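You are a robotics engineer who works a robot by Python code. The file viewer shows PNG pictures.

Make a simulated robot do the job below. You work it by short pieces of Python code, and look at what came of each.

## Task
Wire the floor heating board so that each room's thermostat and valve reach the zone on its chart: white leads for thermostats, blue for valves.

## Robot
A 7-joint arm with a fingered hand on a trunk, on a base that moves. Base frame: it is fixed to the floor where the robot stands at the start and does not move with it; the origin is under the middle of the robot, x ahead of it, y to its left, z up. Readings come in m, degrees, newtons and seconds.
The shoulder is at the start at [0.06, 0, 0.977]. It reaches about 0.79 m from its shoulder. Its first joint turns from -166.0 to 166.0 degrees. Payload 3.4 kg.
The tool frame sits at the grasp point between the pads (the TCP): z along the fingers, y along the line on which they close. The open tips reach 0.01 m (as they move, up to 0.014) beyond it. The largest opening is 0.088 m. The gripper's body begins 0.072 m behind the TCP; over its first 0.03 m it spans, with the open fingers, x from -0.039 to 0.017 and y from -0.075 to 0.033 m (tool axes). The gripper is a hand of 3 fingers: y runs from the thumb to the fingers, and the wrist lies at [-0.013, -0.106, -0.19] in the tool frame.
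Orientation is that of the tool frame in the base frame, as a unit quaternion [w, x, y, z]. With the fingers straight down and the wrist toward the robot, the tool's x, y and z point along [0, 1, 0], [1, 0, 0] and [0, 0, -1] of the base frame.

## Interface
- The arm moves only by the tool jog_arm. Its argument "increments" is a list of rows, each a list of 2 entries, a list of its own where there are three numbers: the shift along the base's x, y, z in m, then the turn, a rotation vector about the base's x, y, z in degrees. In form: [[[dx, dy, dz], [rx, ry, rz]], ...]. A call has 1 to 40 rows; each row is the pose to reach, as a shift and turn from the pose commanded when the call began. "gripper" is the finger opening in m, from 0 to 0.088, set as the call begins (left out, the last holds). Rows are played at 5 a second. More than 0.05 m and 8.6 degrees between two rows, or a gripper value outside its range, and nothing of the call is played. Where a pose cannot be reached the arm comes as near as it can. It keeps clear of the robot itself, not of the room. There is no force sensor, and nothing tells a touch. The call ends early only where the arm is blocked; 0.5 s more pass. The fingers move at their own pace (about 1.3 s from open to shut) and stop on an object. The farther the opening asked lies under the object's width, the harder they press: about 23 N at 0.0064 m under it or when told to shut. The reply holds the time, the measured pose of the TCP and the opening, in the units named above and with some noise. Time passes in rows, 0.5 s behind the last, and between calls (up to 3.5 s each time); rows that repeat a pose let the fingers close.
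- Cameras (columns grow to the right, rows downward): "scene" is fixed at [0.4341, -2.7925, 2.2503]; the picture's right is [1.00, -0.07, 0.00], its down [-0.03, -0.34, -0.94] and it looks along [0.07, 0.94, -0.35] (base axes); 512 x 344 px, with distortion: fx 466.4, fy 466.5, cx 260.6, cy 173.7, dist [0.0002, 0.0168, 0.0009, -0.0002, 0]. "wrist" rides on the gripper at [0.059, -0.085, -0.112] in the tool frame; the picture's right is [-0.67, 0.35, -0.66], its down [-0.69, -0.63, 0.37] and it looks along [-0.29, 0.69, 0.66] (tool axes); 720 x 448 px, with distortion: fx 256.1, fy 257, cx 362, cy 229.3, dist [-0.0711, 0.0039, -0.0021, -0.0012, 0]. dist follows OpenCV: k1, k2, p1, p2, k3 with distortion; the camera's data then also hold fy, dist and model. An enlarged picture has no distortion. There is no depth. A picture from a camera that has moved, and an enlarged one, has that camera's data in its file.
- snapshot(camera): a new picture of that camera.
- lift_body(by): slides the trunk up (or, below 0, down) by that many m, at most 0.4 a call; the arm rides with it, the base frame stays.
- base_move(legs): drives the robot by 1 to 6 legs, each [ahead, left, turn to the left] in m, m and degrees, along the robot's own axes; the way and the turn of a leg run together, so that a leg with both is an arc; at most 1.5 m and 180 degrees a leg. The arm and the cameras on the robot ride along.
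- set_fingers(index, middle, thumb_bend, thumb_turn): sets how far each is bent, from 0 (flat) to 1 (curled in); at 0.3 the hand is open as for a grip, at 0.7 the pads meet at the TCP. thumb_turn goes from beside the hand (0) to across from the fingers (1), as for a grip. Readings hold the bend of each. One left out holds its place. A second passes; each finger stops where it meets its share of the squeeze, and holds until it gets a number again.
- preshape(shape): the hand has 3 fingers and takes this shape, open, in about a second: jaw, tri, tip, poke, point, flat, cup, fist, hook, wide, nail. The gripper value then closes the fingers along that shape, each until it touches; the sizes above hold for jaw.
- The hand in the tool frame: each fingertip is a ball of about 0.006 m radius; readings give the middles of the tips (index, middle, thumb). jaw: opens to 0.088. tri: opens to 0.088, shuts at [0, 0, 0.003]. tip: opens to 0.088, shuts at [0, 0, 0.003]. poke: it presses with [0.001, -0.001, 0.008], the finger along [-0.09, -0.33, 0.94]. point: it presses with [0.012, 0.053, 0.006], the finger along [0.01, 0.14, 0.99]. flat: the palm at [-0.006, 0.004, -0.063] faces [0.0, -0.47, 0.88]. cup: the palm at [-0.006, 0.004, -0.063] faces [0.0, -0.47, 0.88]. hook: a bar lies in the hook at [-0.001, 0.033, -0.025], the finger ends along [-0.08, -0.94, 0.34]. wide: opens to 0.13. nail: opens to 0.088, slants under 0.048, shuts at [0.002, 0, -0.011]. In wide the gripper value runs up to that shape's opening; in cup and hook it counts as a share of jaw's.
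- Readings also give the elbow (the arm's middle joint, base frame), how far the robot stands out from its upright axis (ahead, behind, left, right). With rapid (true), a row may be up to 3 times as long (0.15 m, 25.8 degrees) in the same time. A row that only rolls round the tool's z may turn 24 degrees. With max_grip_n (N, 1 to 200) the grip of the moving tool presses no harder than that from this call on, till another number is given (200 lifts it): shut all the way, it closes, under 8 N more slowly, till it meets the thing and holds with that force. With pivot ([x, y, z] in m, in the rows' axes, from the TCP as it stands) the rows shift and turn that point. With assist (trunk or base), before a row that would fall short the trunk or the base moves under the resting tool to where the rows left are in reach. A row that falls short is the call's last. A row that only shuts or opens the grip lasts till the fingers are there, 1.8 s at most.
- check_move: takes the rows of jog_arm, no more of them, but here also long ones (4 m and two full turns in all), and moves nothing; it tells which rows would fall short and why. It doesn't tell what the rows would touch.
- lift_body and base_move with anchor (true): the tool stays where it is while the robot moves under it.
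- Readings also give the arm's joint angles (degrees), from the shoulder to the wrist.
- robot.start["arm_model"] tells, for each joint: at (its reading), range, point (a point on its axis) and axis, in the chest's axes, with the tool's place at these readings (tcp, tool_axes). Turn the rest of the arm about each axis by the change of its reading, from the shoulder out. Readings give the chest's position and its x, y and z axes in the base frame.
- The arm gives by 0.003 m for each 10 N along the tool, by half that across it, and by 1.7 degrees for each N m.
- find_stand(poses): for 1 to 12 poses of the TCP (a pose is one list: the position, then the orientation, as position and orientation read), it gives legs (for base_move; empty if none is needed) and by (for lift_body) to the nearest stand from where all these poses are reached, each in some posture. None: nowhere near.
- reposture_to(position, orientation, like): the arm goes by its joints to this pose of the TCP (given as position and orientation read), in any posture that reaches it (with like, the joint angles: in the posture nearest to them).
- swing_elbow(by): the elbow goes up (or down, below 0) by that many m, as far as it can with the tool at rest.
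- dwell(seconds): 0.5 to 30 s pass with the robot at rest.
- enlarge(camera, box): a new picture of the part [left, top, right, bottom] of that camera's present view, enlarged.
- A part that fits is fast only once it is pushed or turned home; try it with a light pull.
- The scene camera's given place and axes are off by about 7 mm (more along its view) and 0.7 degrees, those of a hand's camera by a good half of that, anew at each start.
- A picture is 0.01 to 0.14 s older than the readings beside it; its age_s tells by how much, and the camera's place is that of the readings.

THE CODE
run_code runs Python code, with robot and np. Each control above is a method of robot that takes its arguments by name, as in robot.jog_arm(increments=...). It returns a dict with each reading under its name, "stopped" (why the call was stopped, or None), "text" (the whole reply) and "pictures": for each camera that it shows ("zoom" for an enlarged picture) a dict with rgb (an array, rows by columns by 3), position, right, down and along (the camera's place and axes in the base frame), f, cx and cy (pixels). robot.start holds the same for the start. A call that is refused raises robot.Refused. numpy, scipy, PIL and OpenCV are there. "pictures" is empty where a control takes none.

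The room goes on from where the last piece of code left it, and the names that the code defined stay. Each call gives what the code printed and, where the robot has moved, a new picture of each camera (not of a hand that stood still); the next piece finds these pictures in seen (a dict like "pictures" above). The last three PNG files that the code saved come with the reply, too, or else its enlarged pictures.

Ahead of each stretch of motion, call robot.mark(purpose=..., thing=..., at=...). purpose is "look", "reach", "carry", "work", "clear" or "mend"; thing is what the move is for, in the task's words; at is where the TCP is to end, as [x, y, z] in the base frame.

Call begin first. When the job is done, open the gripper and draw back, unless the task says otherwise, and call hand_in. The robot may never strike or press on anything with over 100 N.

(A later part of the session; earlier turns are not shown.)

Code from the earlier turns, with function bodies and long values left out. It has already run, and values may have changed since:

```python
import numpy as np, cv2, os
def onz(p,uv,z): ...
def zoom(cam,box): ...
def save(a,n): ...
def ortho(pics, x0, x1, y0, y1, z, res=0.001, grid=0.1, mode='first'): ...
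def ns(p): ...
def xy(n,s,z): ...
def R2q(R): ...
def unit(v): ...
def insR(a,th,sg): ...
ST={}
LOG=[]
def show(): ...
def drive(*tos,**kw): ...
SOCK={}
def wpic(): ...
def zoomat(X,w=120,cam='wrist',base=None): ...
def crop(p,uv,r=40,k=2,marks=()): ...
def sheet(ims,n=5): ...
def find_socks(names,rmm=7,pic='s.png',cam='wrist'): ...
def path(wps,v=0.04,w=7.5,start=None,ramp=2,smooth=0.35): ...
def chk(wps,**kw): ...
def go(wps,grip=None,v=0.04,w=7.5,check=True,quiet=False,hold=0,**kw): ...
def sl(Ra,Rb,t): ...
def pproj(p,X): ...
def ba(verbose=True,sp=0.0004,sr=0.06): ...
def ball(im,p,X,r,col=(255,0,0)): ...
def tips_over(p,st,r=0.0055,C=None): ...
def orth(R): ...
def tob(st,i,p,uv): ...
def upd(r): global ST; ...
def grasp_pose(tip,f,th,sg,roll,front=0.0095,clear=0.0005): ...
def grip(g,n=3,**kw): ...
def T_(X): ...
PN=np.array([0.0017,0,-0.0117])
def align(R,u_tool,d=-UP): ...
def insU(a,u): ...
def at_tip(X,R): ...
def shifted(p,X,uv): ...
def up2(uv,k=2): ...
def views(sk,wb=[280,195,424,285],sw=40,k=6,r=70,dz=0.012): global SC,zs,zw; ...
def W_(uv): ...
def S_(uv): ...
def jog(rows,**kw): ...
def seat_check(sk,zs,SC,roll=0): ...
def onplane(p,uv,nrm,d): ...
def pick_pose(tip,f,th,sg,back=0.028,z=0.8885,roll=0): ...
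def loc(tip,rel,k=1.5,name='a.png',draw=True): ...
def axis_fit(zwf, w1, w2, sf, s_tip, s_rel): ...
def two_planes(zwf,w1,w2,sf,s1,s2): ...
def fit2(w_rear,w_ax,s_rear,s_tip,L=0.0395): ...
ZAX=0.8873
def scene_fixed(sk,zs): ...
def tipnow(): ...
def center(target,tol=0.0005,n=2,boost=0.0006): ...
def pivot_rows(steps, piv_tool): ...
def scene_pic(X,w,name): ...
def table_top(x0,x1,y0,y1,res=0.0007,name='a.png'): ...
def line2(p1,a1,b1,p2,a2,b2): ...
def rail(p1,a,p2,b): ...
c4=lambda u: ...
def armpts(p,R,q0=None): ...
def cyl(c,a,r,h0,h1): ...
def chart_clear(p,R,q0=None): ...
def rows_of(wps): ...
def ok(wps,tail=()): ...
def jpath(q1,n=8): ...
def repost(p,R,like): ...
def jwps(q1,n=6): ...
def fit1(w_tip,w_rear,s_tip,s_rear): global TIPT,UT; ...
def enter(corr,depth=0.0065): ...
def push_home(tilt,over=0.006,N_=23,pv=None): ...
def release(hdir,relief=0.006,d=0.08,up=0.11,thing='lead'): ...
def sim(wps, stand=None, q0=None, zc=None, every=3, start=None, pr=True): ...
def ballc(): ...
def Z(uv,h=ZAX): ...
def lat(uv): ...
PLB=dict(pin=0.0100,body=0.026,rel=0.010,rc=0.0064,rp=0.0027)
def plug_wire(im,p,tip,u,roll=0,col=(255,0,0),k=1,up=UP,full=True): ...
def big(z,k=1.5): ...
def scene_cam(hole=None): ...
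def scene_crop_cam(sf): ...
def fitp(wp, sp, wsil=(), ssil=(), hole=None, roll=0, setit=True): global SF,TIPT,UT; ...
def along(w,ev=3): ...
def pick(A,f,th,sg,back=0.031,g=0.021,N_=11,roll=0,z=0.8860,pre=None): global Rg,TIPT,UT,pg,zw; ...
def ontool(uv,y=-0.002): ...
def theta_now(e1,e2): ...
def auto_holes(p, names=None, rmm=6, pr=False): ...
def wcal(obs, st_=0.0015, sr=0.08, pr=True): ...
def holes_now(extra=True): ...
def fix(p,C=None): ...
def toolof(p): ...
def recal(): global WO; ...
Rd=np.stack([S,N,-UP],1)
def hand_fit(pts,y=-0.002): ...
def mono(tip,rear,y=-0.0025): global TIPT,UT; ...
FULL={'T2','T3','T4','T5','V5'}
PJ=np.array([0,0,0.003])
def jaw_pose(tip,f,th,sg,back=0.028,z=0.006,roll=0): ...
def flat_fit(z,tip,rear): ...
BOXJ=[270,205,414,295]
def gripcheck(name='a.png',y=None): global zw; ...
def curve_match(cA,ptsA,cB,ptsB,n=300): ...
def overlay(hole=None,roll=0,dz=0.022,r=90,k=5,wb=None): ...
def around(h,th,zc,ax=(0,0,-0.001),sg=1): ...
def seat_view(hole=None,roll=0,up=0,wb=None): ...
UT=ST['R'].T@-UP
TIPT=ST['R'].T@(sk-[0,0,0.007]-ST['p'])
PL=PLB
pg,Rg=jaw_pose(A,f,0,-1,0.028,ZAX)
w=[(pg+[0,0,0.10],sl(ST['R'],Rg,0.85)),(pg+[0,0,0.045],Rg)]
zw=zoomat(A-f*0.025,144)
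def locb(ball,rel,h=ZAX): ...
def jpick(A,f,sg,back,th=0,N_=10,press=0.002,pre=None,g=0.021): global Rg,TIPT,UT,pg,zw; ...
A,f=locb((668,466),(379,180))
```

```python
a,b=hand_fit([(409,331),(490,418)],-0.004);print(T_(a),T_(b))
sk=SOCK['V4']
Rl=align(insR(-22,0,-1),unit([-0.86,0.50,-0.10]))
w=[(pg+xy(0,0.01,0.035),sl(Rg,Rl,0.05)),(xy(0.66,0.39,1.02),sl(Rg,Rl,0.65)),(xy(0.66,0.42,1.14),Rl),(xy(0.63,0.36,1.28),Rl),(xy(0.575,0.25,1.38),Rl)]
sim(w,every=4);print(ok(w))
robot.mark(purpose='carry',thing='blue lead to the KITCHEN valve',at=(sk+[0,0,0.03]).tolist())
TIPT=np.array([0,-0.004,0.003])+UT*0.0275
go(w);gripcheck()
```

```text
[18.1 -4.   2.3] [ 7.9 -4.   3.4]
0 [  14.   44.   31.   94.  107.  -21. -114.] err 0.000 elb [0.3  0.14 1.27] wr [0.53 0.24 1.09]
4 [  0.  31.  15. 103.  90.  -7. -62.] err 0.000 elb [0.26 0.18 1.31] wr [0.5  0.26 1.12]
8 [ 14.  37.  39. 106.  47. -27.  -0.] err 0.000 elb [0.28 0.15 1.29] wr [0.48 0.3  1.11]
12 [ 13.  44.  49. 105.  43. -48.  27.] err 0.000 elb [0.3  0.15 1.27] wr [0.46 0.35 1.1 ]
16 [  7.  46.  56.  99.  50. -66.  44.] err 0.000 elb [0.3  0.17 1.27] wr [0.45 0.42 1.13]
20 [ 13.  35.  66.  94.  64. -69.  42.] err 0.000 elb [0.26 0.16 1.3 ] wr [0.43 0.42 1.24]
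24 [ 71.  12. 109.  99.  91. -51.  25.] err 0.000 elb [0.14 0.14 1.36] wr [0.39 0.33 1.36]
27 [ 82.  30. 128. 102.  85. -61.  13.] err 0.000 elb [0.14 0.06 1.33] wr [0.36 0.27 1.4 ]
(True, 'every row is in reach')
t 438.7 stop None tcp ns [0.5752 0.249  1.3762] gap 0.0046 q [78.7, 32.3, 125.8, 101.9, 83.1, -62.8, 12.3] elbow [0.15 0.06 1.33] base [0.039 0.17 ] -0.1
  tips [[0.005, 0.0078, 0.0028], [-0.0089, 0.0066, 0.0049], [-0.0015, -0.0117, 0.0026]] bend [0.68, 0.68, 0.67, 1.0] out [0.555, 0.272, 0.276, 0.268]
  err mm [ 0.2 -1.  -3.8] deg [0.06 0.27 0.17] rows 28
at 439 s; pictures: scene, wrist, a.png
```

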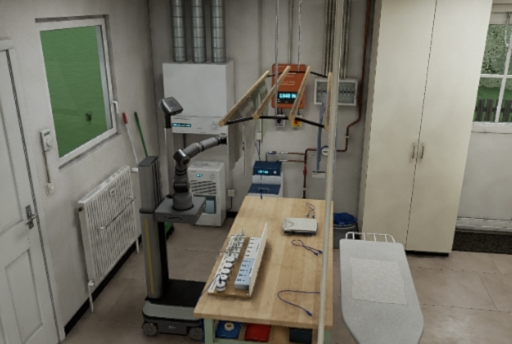

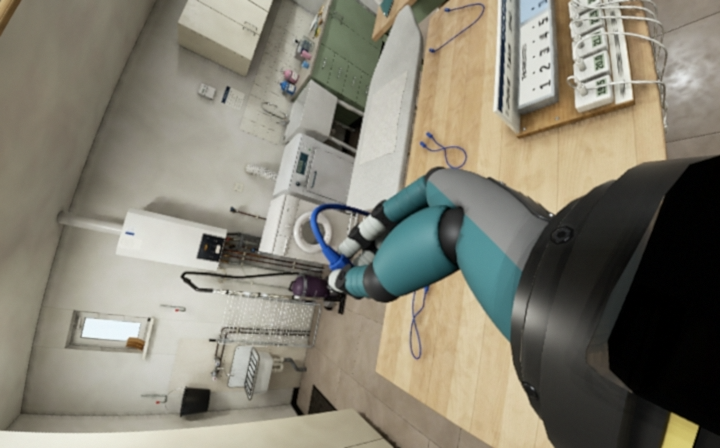

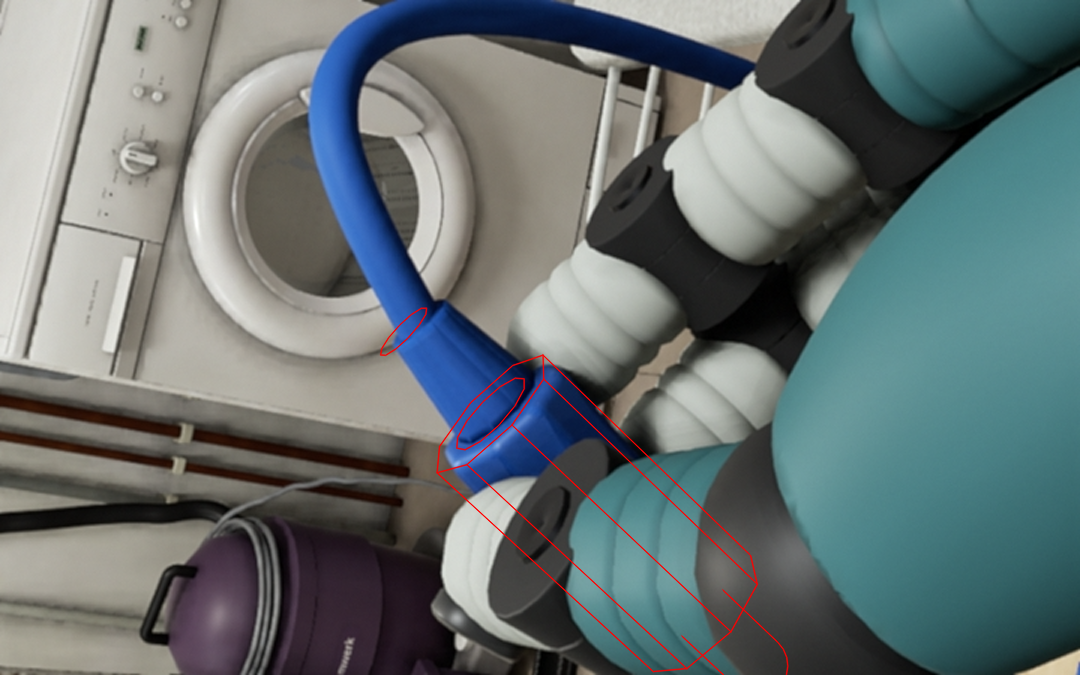

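```python
for y in(-0.002,-0.003):
    a,b,c_,d_=hand_fit([(421,324),(497,413),(560,368),(643,455)],y);print(T_(a),T_(b),ST['R'].T@unit(b-a),ST['R'].T@unit(d_-c_))
im1=big(zw);zw=zoom('wrist',BOXJ);save(np.hstack([im1[200:675,300:800],big(zw)[200:675,300:800]]),'a.png')
```

```text
[17.3 -2.   3.2] [ 7. -2.  5.] [-0.9861  0.      0.1664] [-0.9978 -0.      0.0659]
[17.7 -3.   1.9] [ 7.5 -3.   3.6] [-0.9861 -0.      0.1664] [-0.9978  0.      0.0659]
at 442 s; pictures: a.png
```

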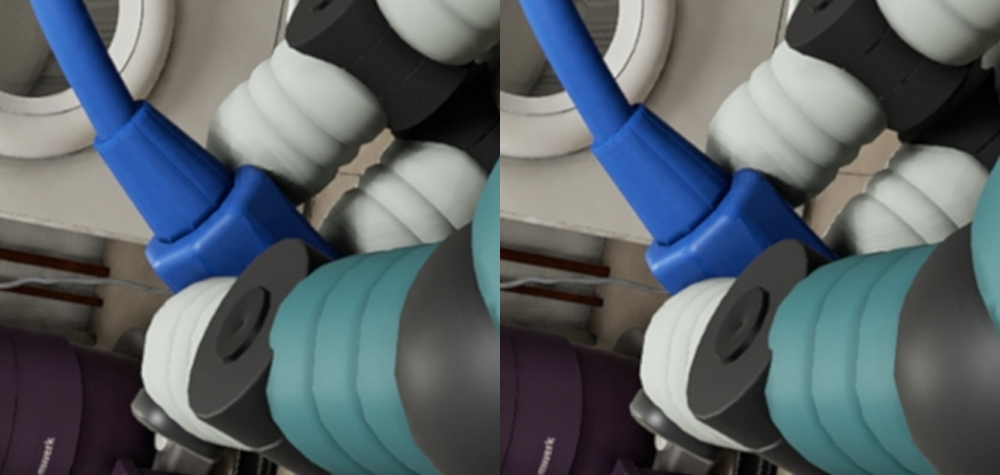

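```python
UT=unit([-0.994,0,0.11]);TIPT=np.array([0.007,-0.002,0.005])+UT*0.0358
drive((-0.15,-0.57,0))
Ri=insU(8,UT);ph=at_tip(sk+[0,0,0.007],Ri)
w=[(xy(0.385,-0.57,1.22),sl(ST['R'],Ri,0.2)),(xy(0.43,-0.62,1.08),sl(ST['R'],Ri,0.55)),(ph+xy(-0.015,0,0.035),sl(ST['R'],Ri,0.95)),(ph,Ri)]
go(w)
recal()
views(sk,wb=BOXJ,dz=0.022,r=90,k=5)
```

```text
t 450.0 stop None tcp ns [ 0.3842 -0.4989  1.3762] gap 0.0048 q [78.5, 32.1, 125.5, 101.8, 83.1, -62.6, 12.4] elbow [-0.05 -0.69  1.33] base [-0.16  -0.573] -0.7
  tips [[0.005, 0.0078, 0.0028], [-0.01, 0.0077, 0.0033], [-0.0015, -0.0117, 0.0026]] bend [0.69, 0.69, 0.67, 1.0] out [0.556, 0.273, 0.276, 0.268]
t 454.3 stop None tcp ns [ 0.5413 -0.6331  0.9734] gap 0.0 q [20.2, 71.7, 44.3, 79.0, 33.9, -82.2, 33.0] elbow [ 0.15 -0.64  1.15] base [-0.16  -0.572] -0.7
  tips [[0.0056, 0.0028, 0.0045], [-0.009, 0.0015, 0.0031], [0.0002, -0.0019, 0.0013]] bend [0.7, 0.71, 0.7, 1.0] out [0.713, 0.273, 0.276, 0.268]
  err mm [-0.5  0.2 -0.8] deg [-0.21  0.07  0.04] rows 15
wcal ['V3', 'V4', 'ZV4', 'ZV5'] shift [ 0.47 -0.16  0.37] sd [0.38 0.25 0.32] rot [0.02 0.04 0.03] rms mm 0.07
WO [ 0.47 -0.16  0.37] 4
sock in wrist pic [787.2481 730.0161] in scene pic [456.2446 690.5408]
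at 454 s; pictures: scene, wrist, a.png, b.png
```

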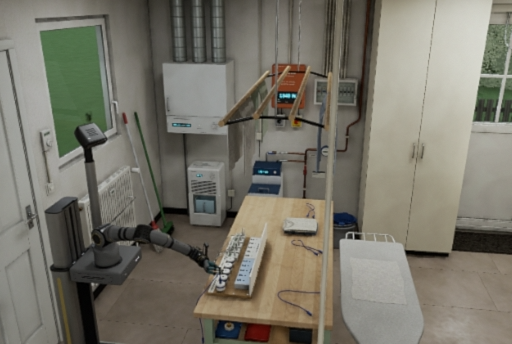

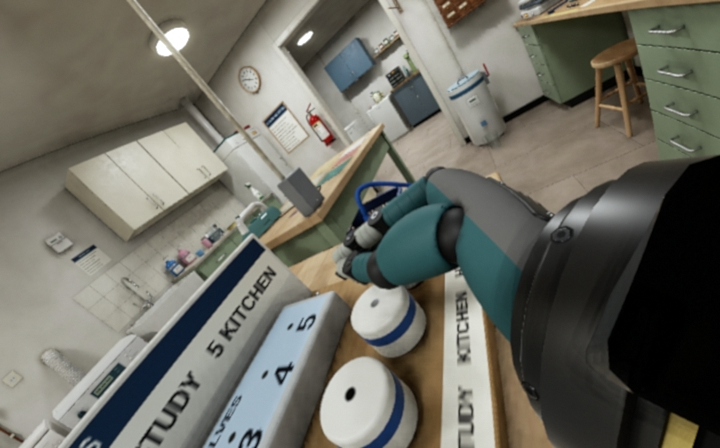

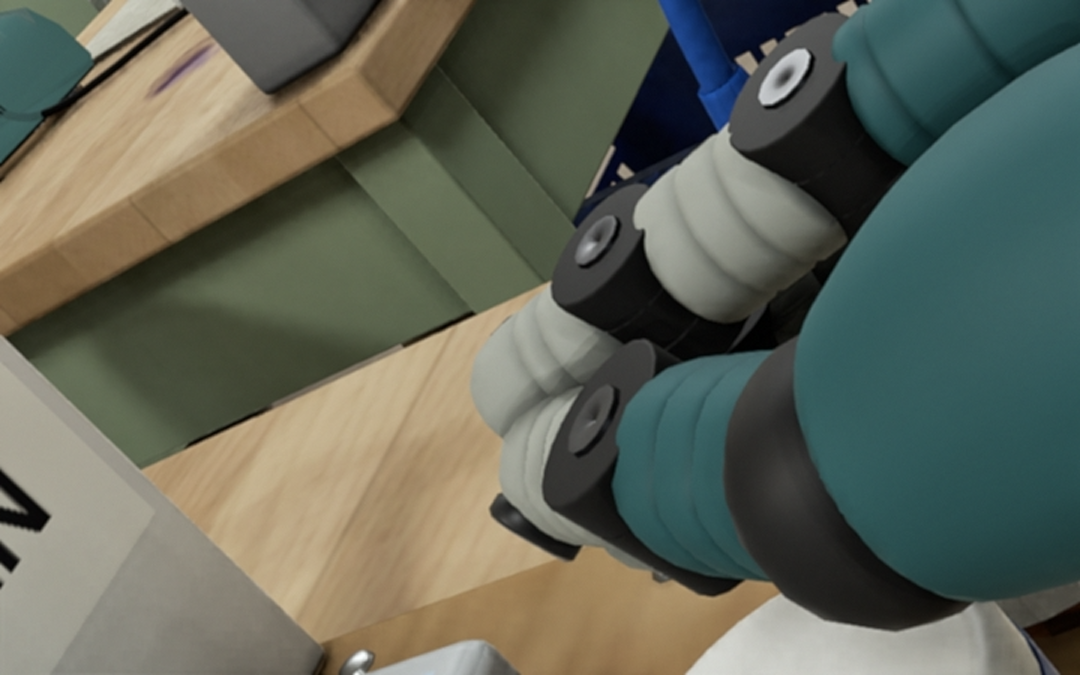

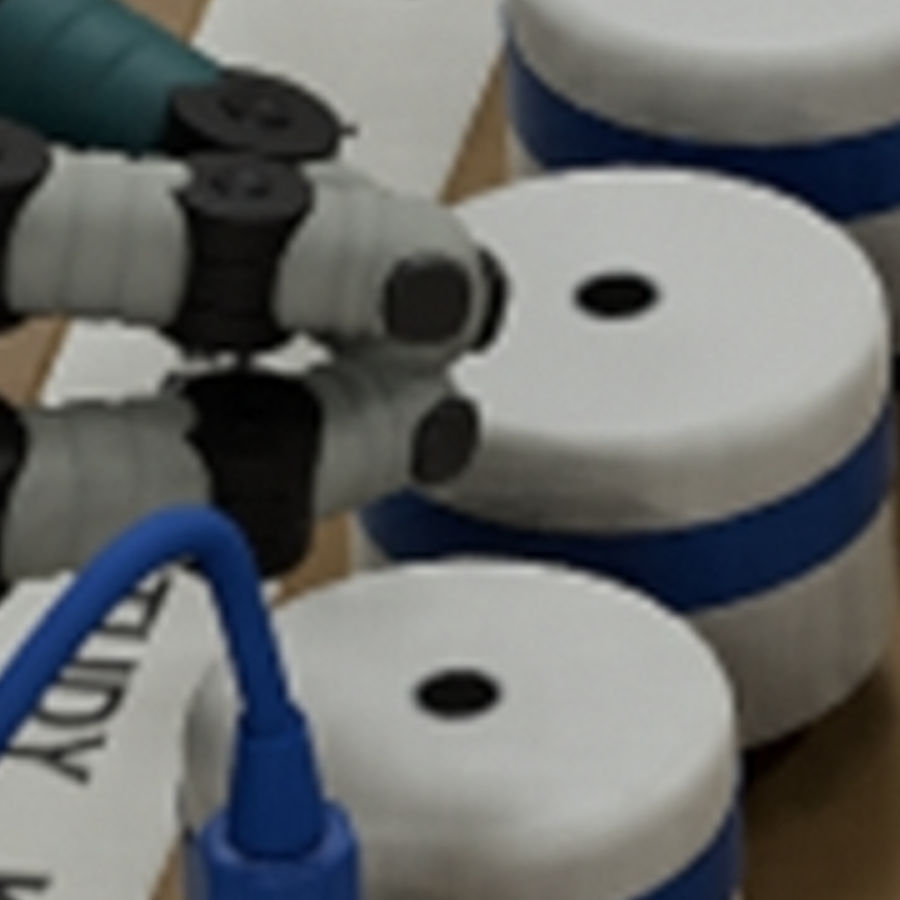

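```python
z1=zoom('scene',[120,240,280,344]);save(big(z1,2),'a.png')
for s_ in LOG[-4:]: print(s_['time_s'],s_['finger_gap'],s_['fingertips'])
save(LOG[-2]['w']['rgb'],'b.png')
```

```text
432.1 0.0027 [[0.0053, 0.0075, 0.0043], [-0.0089, 0.0066, 0.0049], [-0.0001, -0.0151, 0.0039]]
438.7 0.0046 [[0.005, 0.0078, 0.0028], [-0.0089, 0.0066, 0.0049], [-0.0015, -0.0117, 0.0026]]
450.0 0.0048 [[0.005, 0.0078, 0.0028], [-0.01, 0.0077, 0.0033], [-0.0015, -0.0117, 0.0026]]
454.3 0.0 [[0.0056, 0.0028, 0.0045], [-0.009, 0.0015, 0.0031], [0.0002, -0.0019, 0.0013]]
at 456 s; pictures: a.png, b.png
```

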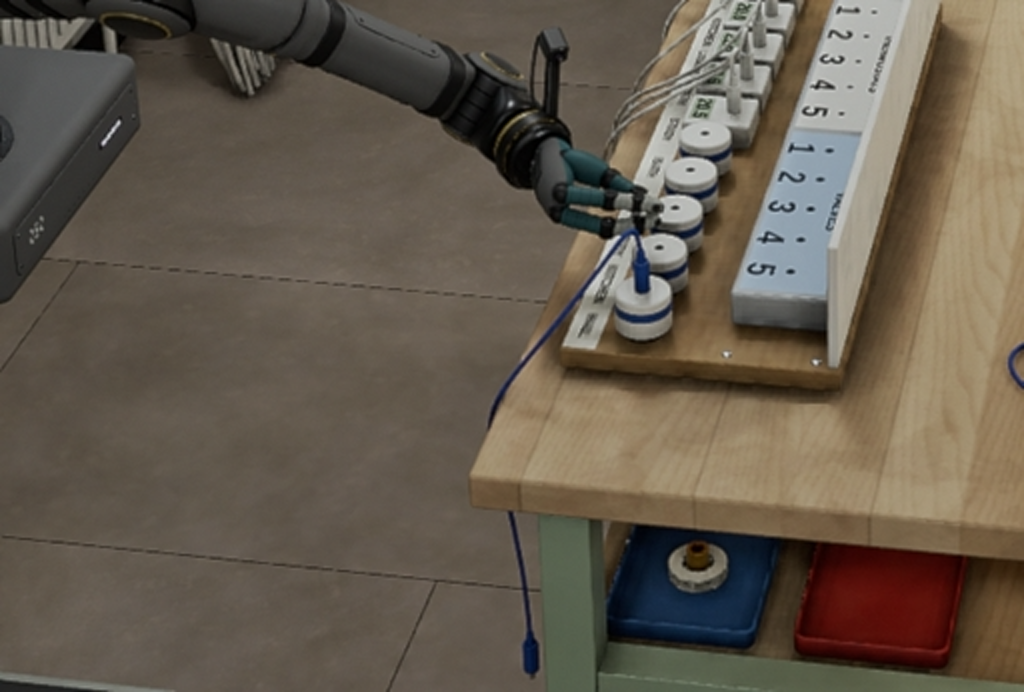

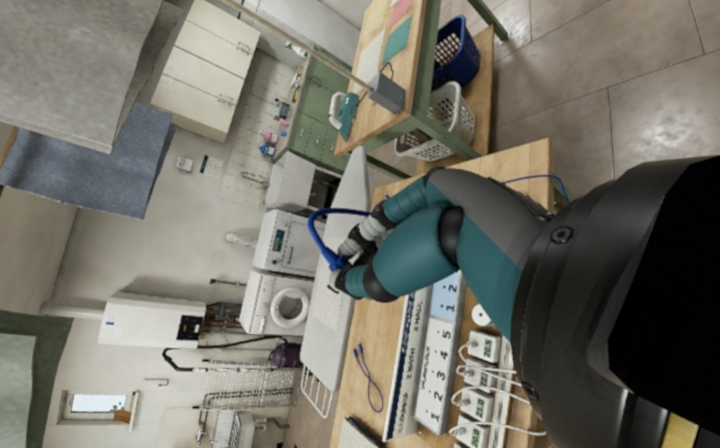

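```python
ims=[cv2.resize(s_['w']['rgb'][225:305,305:385],None,fx=6,fy=6,interpolation=cv2.INTER_CUBIC) for s_ in LOG[-4:-1]]
save(np.hstack(ims),'a.png')
```

```text
at 456 s; pictures: a.png
```

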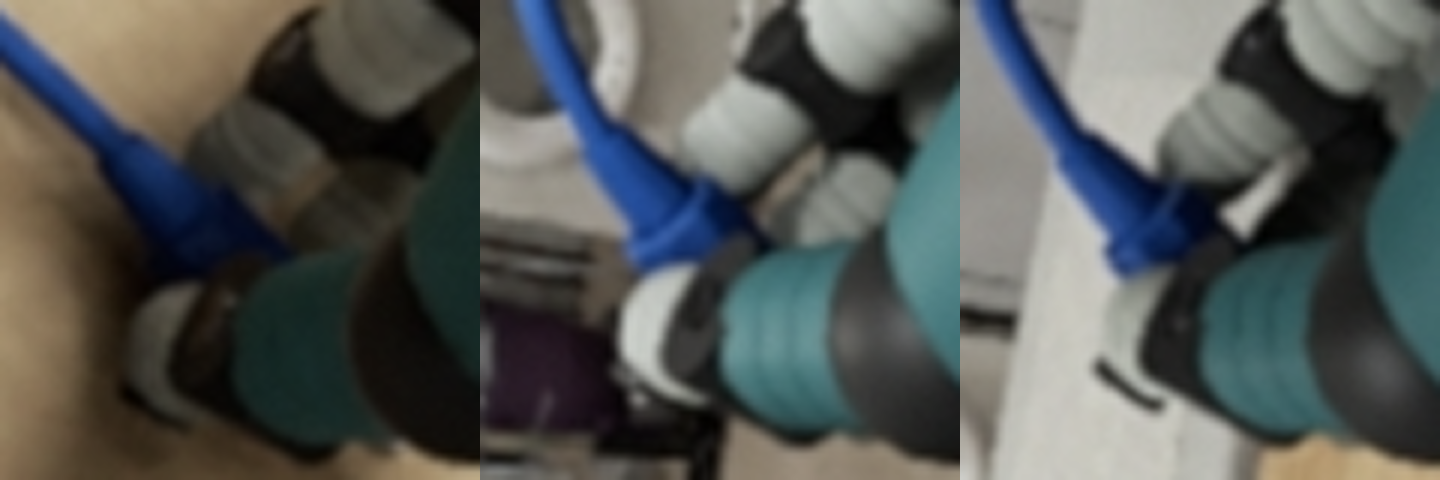

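```python
w=[(ST['p']+xy(-0.03,0.01,0.04),ST['R']),(xy(0.42,-0.58,1.0),sl(ST['R'],Rd,0.5)),(xy(0.33,-0.56,0.90),Rd)]
sim(w,every=4);print(ok(w))
robot.mark(purpose='mend',thing='blue lead that fell to the floor',at=w[-1][0].tolist())
WO=np.zeros(3)
go(w,grip=0.02)
w0=fix(wpic())
save(ortho([w0],-0.1,0.7,-1.15,-0.35,0.005,0.001,0.1),'a.png')
```

```text
0 [ 21.  69.  45.  82.  35. -83.  33.] err 0.000 elb [ 0.14 -0.64  1.17] wr [ 0.36 -0.5   0.99]
4 [ 31.  52.  48. 109.  35. -78.  25.] err 0.000 elb [ 0.1  -0.67  1.24] wr [ 0.28 -0.51  1.04]
8 [ 39.  36.  48. 123.  31. -57.  10.] err 0.000 elb [ 0.05 -0.66  1.3 ] wr [ 0.23 -0.55  1.07]
12 [ 44.  23.  47. 129.  30. -32.  -6.] err 0.000 elb [ 0.01 -0.64  1.33] wr [ 0.21 -0.57  1.11]
16 [ 32.  20.  34. 128.  37. -13. -33.] err 0.000 elb [ 0.01 -0.62  1.33] wr [ 0.22 -0.58  1.1 ]
19 [ 12.  21.  14. 126.  48.  -5. -51.] err 0.000 elb [ 0.02 -0.59  1.33] wr [ 0.22 -0.57  1.09]
(True, 'every row is in reach')
t 463.1 stop None tcp ns [ 0.3286 -0.5604  0.9017] gap 0.0173 q [12.1, 20.3, 13.5, 126.6, 46.5, -5.3, -49.1] elbow [ 0.02 -0.59  1.33] base [-0.16  -0.572] -0.7
  tips [[0.005, 0.0164, 0.0041], [-0.009, 0.0159, 0.0037], [0.0, -0.0162, 0.0029]] bend [0.61, 0.6, 0.62, 1.0] out [0.534, 0.273, 0.276, 0.268]
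  err mm [-1.4 -0.4  1.7] deg [-0.01 -0.11 -0.13] rows 20
at 463 s; pictures: scene, wrist, a.png
```

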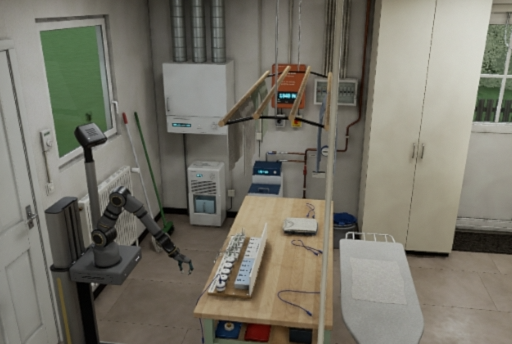

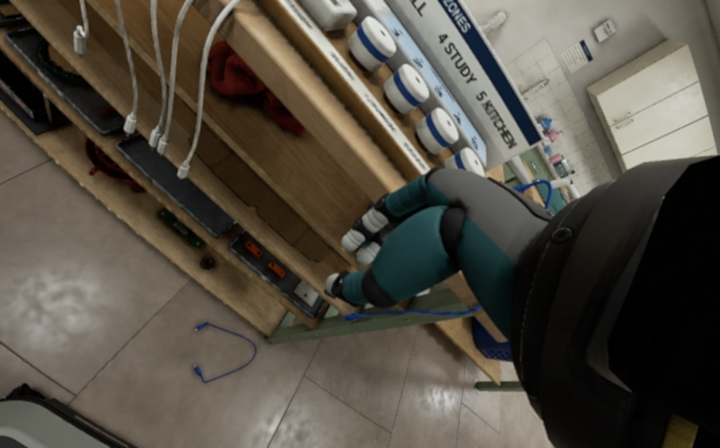

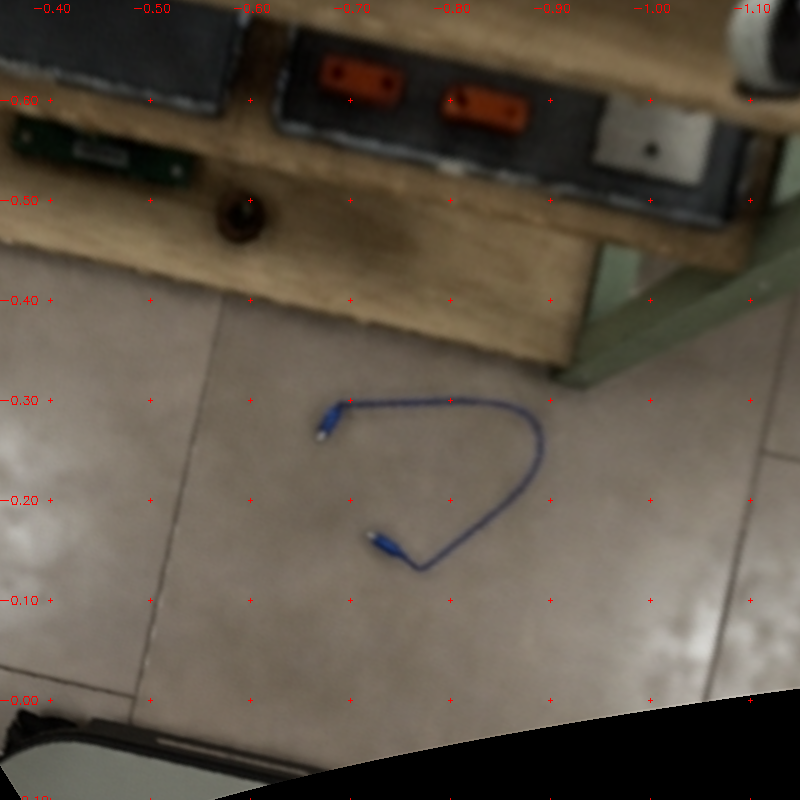

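```python
zw=zoom('wrist',[155,305,299,395]);save(big(zw),'a.png');zz=fix(zw)
save(ortho([zz],0.10,0.34,-0.92,-0.64,0.006,0.0003,0.02),'b.png')
z=zoom('wrist',[0,0,300,187]);HW3=fix(z);save(big(z),'c.png')
```

```text
at 463 s; pictures: a.png, b.png, c.png
```

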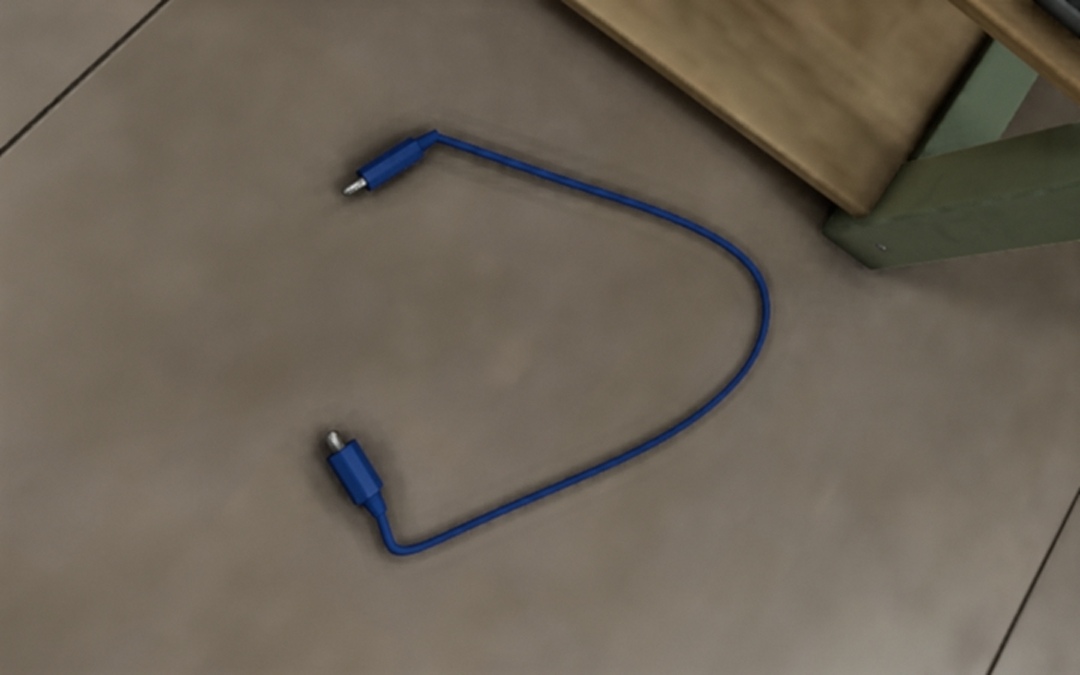

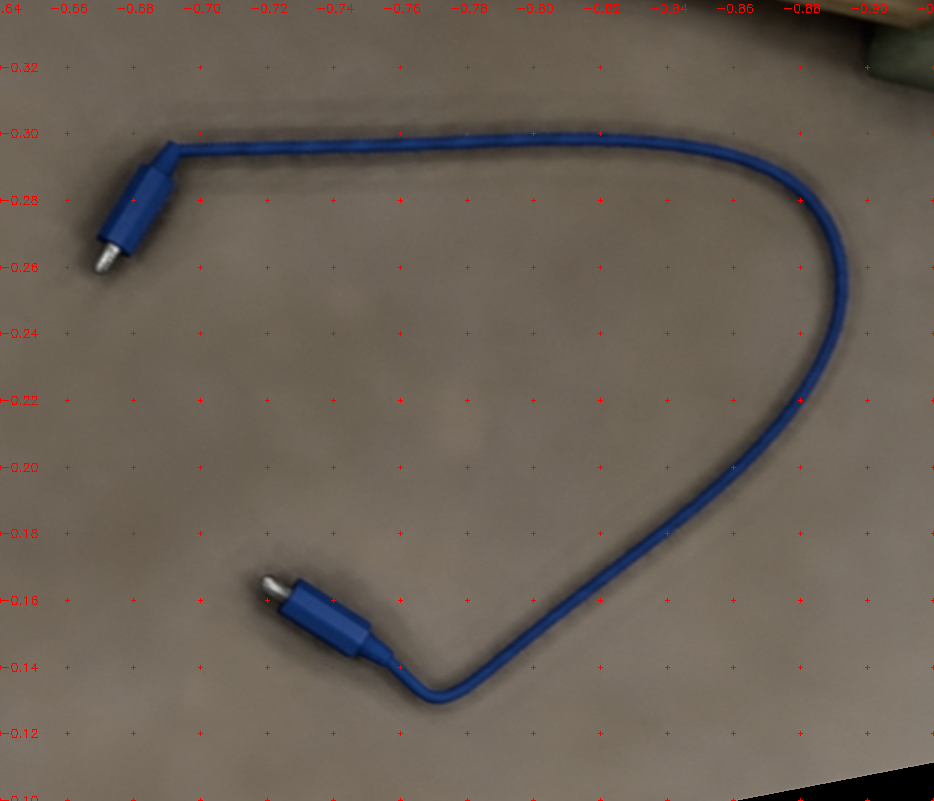

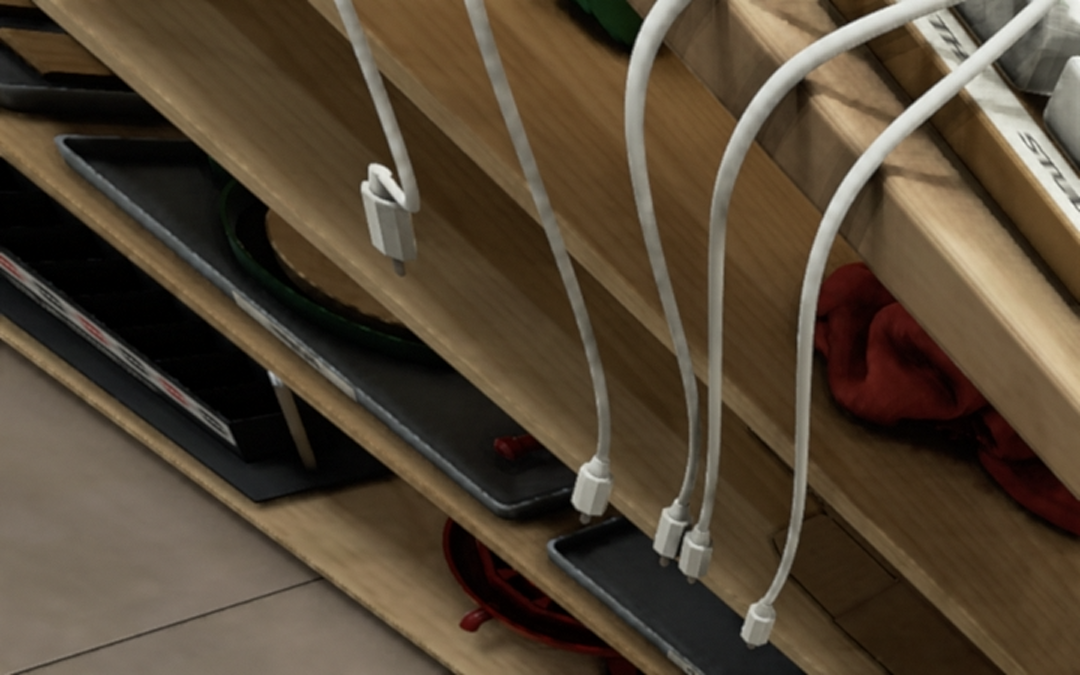

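```python
A,f=locb((350,190),(437,135),0.006)
pg,Rg=pick_pose(A,f,14,1,0.028,0.0052);print(ns(pg))
Rl=align(insR(45,0,1),unit([0.82,-0.55,-0.05]));Ri=insR(50,12,1)
for st in [(-0.07,-0.68,0),(-0.06,-0.72,0)]:
    print(st)
    q=sim([(pg+xy(-0.02,0,0.11),Rg),(pg,Rg)],stand=st,zc=0.535,every=5)
    q=sim([(pg+xy(-0.005,0,0.04),sl(Rg,Rl,0.06)),(xy(0.43,-0.61,0.15),sl(Rg,Rl,0.5)),(xy(0.43,-0.60,0.32),sl(Rg,Rl,0.82)),(xy(0.39,-0.58,0.58),Rl)],stand=st,zc=0.535,q0=q,every=5)
    q=sim([(xy(0.44,-0.63,1.04),sl(Rl,Ri,0.4)),(sk+[0,0,0.03],Ri)],stand=st,zc=0.935,q0=q,every=5)
```

```text
tip [ 0.394  -0.5999  0.006 ] len 44.2 f [-0.9406  0.3394  0.    ]
[ 0.4192 -0.609  -0.0066]
(-0.07, -0.68, 0)
0 [ 18.  22.  19. 127.  42.  -5. -48.] err 0.000 elb [ 0.11 -0.71  0.77] wr [ 0.31 -0.68  0.52]
5 [ 42.  52.  40. 115.  11.   3. -63.] err 0.000 elb [ 0.17 -0.81  0.67] wr [ 0.34 -0.71  0.43]
10 [ 34.  89.  39.  74.  -6.  36. -87.] err 0.000 elb [ 0.22 -0.81  0.51] wr [ 0.42 -0.73  0.29]
14 [ 14. 118.  42.  18.  -2.  55. -97.] err 0.042 elb [ 0.21 -0.71  0.39] wr [ 0.46 -0.73  0.2 ]
0 [ 24. 109.  39.  41.  -4.  43. -96.] err 0.000 elb [ 0.22 -0.76  0.42] wr [ 0.44 -0.73  0.21]
5 [  45.   93.   42.  100.  -10.  -19. -102.] err 0.000 elb [ 0.19 -0.85  0.5 ] wr [ 0.31 -0.68  0.27]
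10 [  48.   95.   45.  120.  -22.  -71. -111.] err 0.000 elb [ 0.18 -0.85  0.49] wr [ 0.23 -0.61  0.3 ]
15 [  41.   90.   58.  131.  -25. -104. -130.] err 0.000 elb [ 0.21 -0.83  0.51] wr [ 0.21 -0.55  0.38]
20 [  40.   79.   83.  140.  -16. -115. -149.] err 0.001 elb [ 0.21 -0.82  0.58] wr [ 0.19 -0.51  0.51]
21 [  40.   79.   85.  140.  -16. -115. -151.] err 0.002 elb [ 0.21 -0.82  0.58] wr [ 0.19 -0.51  0.52]
0 [  42.   79.   88.  141.  -13. -113. -152.] err 0.000 elb [ 0.2  -0.83  0.99] wr [ 0.19 -0.52  0.93]
5 [  52.   75.  104.  122.   23.  -85. -172.] err 0.000 elb [ 0.17 -0.85  1.01] wr [ 0.29 -0.57  1.04]
8 [  45.   71.   94.  110.   29.  -77. -172.] err 0.000 elb [ 0.19 -0.83  1.02] wr [ 0.35 -0.56  1.02]
(-0.06, -0.72, 0)
0 [ 17.  22.  19. 127.  43.  -6. -48.] err 0.000 elb [ 0.12 -0.75  0.77] wr [ 0.32 -0.72  0.52]
5 [ 38.  51.  40. 117.  12.  -0. -60.] err 0.000 elb [ 0.19 -0.84  0.68] wr [ 0.35 -0.72  0.43]
10 [ 31.  89.  39.  79.  -6.  30. -84.] err 0.000 elb [ 0.24 -0.84  0.52] wr [ 0.42 -0.73  0.29]
14 [ 17. 117.  43.  33.  -6.  45. -93.] err 0.000 elb [ 0.22 -0.76  0.39] wr [ 0.44 -0.73  0.17]
0 [ 22. 111.  41.  48.  -7.  37. -92.] err 0.000 elb [ 0.23 -0.79  0.42] wr [ 0.43 -0.73  0.19]
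5 [ 36.  88.  39. 103. -10. -25. -92.] err 0.000 elb [ 0.22 -0.86  0.52] wr [ 0.32 -0.68  0.27]
10 [  31.   89.   41.  119.  -12.  -79. -102.] err 0.000 elb [ 0.24 -0.83  0.52] wr [ 0.23 -0.61  0.3 ]
15 [  24.   80.   55.  128.   -9. -113. -118.] err 0.000 elb [ 0.25 -0.8   0.56] wr [ 0.21 -0.55  0.38]
20 [  27.   70.   80.  136.   -5. -115. -141.] err 0.029 elb [ 0.24 -0.8   0.62] wr [ 0.19 -0.51  0.51]
21 [  28.   71.   83.  136.   -7. -115. -145.] err 0.029 elb [ 0.24 -0.81  0.61] wr [ 0.19 -0.51  0.52]
0 [  31.   71.   85.  137.   -4. -114. -146.] err 0.000 elb [ 0.23 -0.82  1.02] wr [ 0.19 -0.52  0.93]
5 [  45.   72.  103.  122.   24.  -91. -169.] err 0.000 elb [ 0.2  -0.87  1.02] wr [ 0.29 -0.57  1.04]
8 [  38.   72.   94.  108.   28.  -83. -172.] err 0.000 elb [ 0.22 -0.84  1.02] wr [ 0.35 -0.56  1.02]
at 463 s; pictures: none, as the robot has not moved
```

```python
pg,Rg=pick_pose(A,f,10,1,0.028,0.0052)
st=(-0.08,-0.71,0)
q=sim([(pg+xy(-0.02,0,0.11),Rg),(pg,Rg)],stand=st,zc=0.53,every=5)
q=sim([(pg+xy(-0.005,0,0.04),sl(Rg,Rl,0.06)),(xy(0.44,-0.64,0.15),sl(Rg,Rl,0.5)),(xy(0.44,-0.67,0.32),sl(Rg,Rl,0.82)),(xy(0.44,-0.69,0.58),Rl)],stand=st,zc=0.53,q0=q,every=4)
q=sim([(xy(0.44,-0.63,1.04),sl(Rl,Ri,0.4)),(sk+[0,0,0.03],Ri)],stand=(-0.16,-0.60,0),zc=0.93,q0=q,every=4)
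print(robot.find_stand(poses=[[*map(float,pg),*R2q(Rg)]])['text'])
```

```text
0 [ 17.  22.  18. 127.  43.  -6. -48.] err 0.000 elb [ 0.1  -0.74  0.76] wr [ 0.3  -0.71  0.52]
5 [ 37.  51.  40. 116.  12.  -0. -61.] err 0.000 elb [ 0.17 -0.83  0.67] wr [ 0.33 -0.71  0.43]
10 [ 31.  88.  39.  77.  -7.  29. -85.] err 0.000 elb [ 0.22 -0.83  0.51] wr [ 0.41 -0.72  0.29]
14 [ 17. 117.  44.  31.  -6.  44. -95.] err 0.000 elb [ 0.2  -0.75  0.39] wr [ 0.43 -0.72  0.18]
0 [ 22. 110.  42.  46.  -7.  36. -93.] err 0.000 elb [ 0.21 -0.78  0.42] wr [ 0.42 -0.72  0.19]
4 [ 37.  89.  40.  95. -11. -13. -93.] err 0.000 elb [ 0.2  -0.85  0.51] wr [ 0.33 -0.7   0.27]
8 [ 40.  88.  40. 110. -17. -53. -98.] err 0.000 elb [ 0.19 -0.86  0.51] wr [ 0.27 -0.67  0.28]
12 [  41.   84.   44.  123.  -20.  -87. -107.] err 0.000 elb [ 0.19 -0.86  0.53] wr [ 0.23 -0.64  0.32]
16 [  46.   71.   57.  134.  -16. -100. -117.] err 0.000 elb [ 0.18 -0.87  0.6 ] wr [ 0.23 -0.63  0.41]
20 [  56.   58.   78.  138.   -4.  -98. -124.] err 0.000 elb [ 0.14 -0.88  0.66] wr [ 0.24 -0.62  0.51]
21 [  56.   57.   80.  137.   -3.  -98. -125.] err 0.000 elb [ 0.13 -0.88  0.67] wr [ 0.24 -0.62  0.52]
0 [  59.   57.   83.  137.   -1.  -94. -126.] err 0.000 elb [ 0.04 -0.77  1.07] wr [ 0.17 -0.52  0.93]
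4 [  63.   50.   90.  113.   23.  -59. -144.] err 0.000 elb [ 0.02 -0.76  1.1 ] wr [ 0.26 -0.57  1.04]
8 [  42.   56.   73.   88.   37.  -48. -164.] err 0.000 elb [ 0.09 -0.72  1.07] wr [ 0.35 -0.56  1.02]
legs: [[0.225, -0.15, 0.0]]
by: -0.5
at 463 s; pictures: scene, wrist
```

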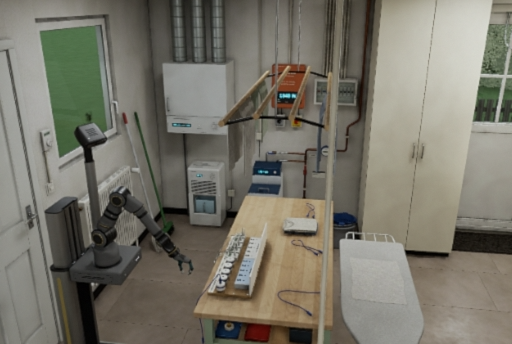

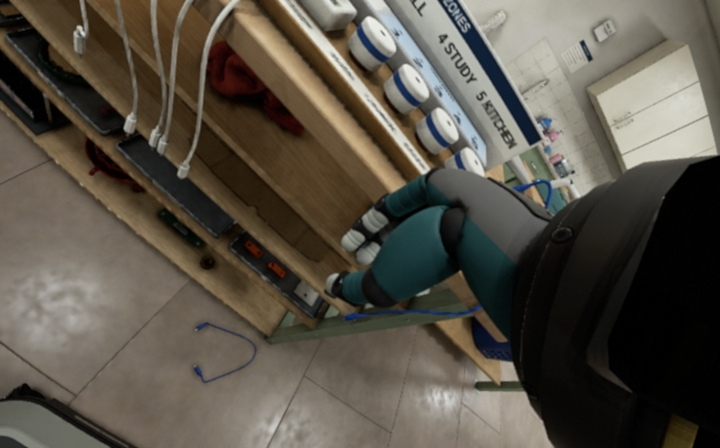

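```python
show();print(ST['chest position'],PL,PN,PJ,ns(A),ns(f),WO)
w=wpic();save(w['rgb'],'a.png')
s_=robot.snapshot(camera='scene')['pictures']['scene'];save(cv2.resize(s_['rgb'],None,fx=2,fy=2,interpolation=cv2.INTER_CUBIC),'b.png')
zw=zoomat(A,100);save(big(zw),'c.png')
print(robot.start['text'][:3000])
```

```text
t 463.1 stop None tcp ns [ 0.3286 -0.5604  0.9017] gap 0.0173 q [12.1, 20.3, 13.5, 126.6, 46.5, -5.3, -49.1] elbow [ 0.02 -0.59  1.33] base [-0.16  -0.572] -0.7
  tips [[0.005, 0.0164, 0.0041], [-0.009, 0.0159, 0.0037], [0.0, -0.0162, 0.0029]] bend [0.61, 0.6, 0.62, 1.0] out [0.534, 0.273, 0.276, 0.268]
[-0.2748, -0.5243, 1.0979] {'pin': 0.0098, 'body': 0.026, 'rel': 0.01, 'rc': 0.0064, 'rp': 0.0026} [ 0.0017  0.     -0.0117] [0.    0.    0.003] [ 0.394  -0.5999  0.006 ] [-0.9406  0.3394  0.    ] [0. 0. 0.]
time_s: 0.0
position: [0.3557, -0.2642, 1.1558]
orientation: [0.0, 0.707, 0.707, 0.0]
finger_gap: 0.0878
shape: jaw
bend: [0.3, 0.3, 0.3, 0.97]
fingertips: [[0.0051, 0.049, 0.0023], [-0.0096, 0.0503, 0.0034], [0.0003, -0.0499, 0.0012]]
joint angles: [31.2, 2.4, -25.3, 73.5, 31.3, 82.7, -54.2]
elbow: [0.0883, -0.0363, 1.2368]
trunk travel left (down, up): [-0.45, 0.14]
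robot x, y, heading: [0.0024, 0.001, 0.1]
stands out: [0.421, 0.245, 0.24, 0.326]
chest position: [-0.0002, 0.0, 0.9768]
chest axes: [[1.0, 0.0, 0.0006], [0.0, 1.0, -0.0001], [-0.0006, 0.0001, 1.0]]
at 463 s; pictures: a.png, b.png, c.png
```

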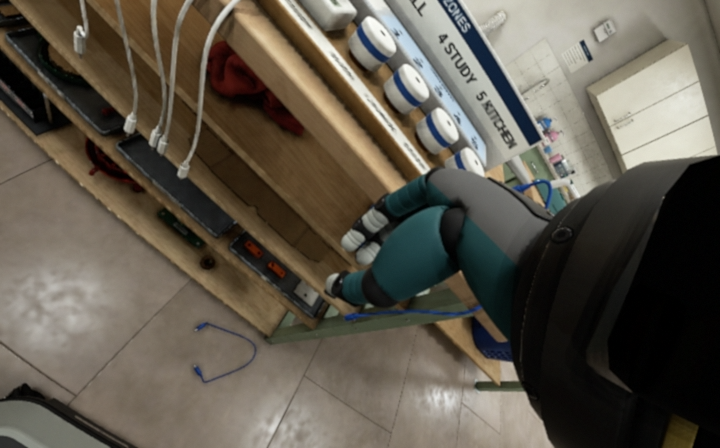

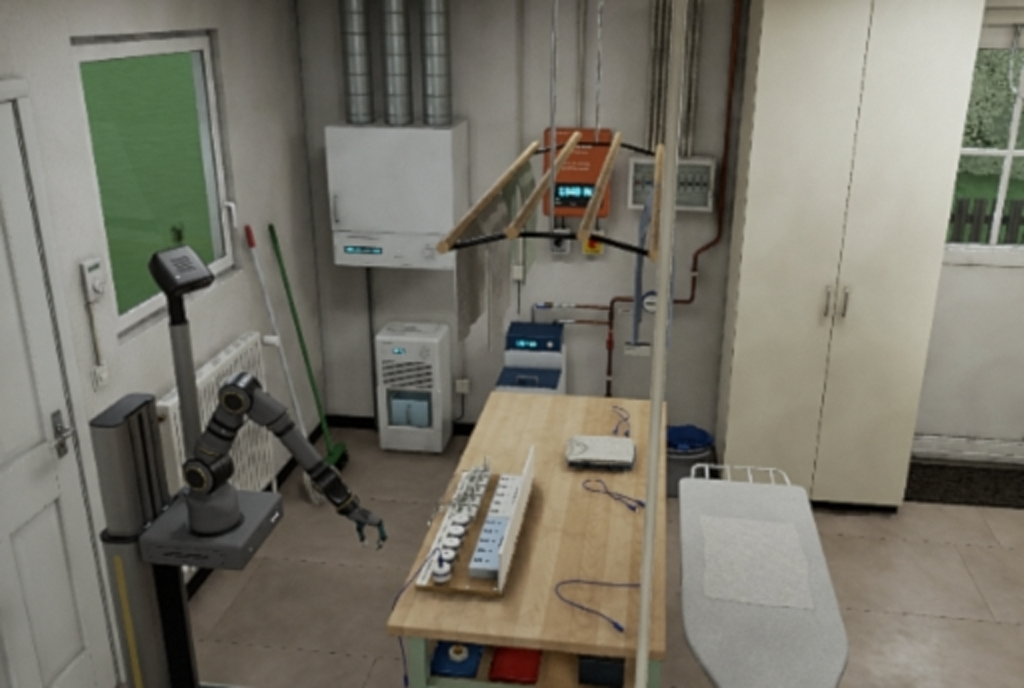

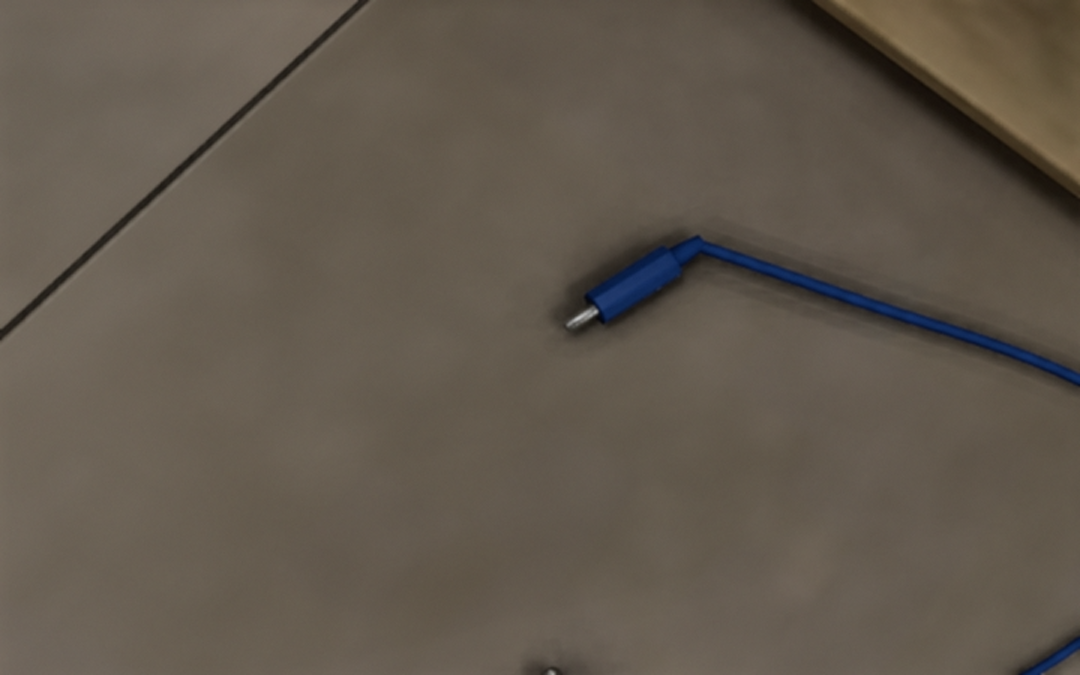

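```python
robot.mark(purpose='mend',thing='blue lead that fell on the floor',at=(A-f*0.028).tolist())
upd(robot.lift_body(by=-0.4));upd(robot.lift_body(by=-0.168));show()
drive((-0.065,-0.71,0))
upd(robot.preshape(shape='nail'));show()
zw=zoomat(A-f*0.02,100);save(plug_wire(big(zw),fix(zw),A,f,0,k=1.5),'a.png');save(big(zw),'b.png')
```

```text
t 470.9 stop None tcp ns [ 0.3282 -0.5602  0.3347] gap 0.0173 q [13.6, 20.6, 15.1, 126.7, 47.8, -5.8, -50.7] elbow [ 0.02 -0.59  0.76] base [-0.16  -0.572] -0.7
  tips [[0.005, 0.0164, 0.0041], [-0.009, 0.0159, 0.0037], [0.0, -0.0162, 0.0029]] bend [0.61, 0.6, 0.62, 1.0] out [0.534, 0.273, 0.276, 0.268]
t 472.4 stop None tcp ns [ 0.4264 -0.6874  0.3345] gap 0.0173 q [13.9, 20.9, 15.4, 126.7, 47.6, -6.0, -50.6] elbow [ 0.12 -0.73  0.76] base [-0.064 -0.708] 0.4
  tips [[0.005, 0.0164, 0.0041], [-0.009, 0.0159, 0.0037], [0.0, -0.0162, 0.0029]] bend [0.61, 0.6, 0.62, 1.0] out [0.534, 0.268, 0.268, 0.278]
t 473.3 stop None tcp ns [ 0.4261 -0.6873  0.3344] gap 0.0802 q [13.9, 20.9, 15.4, 126.7, 47.6, -6.1, -50.6] elbow [ 0.12 -0.73  0.76] base [-0.064 -0.707] 0.4
  tips [[-0.0003, 0.0486, 0.0026], [-0.0073, -0.0034, -0.0359], [-0.0007, -0.0481, 0.0009]] bend [0.31, 0.9, 0.37, 0.99] out [0.543, 0.268, 0.268, 0.277]
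at 473 s; pictures: scene, wrist, a.png, b.png
```

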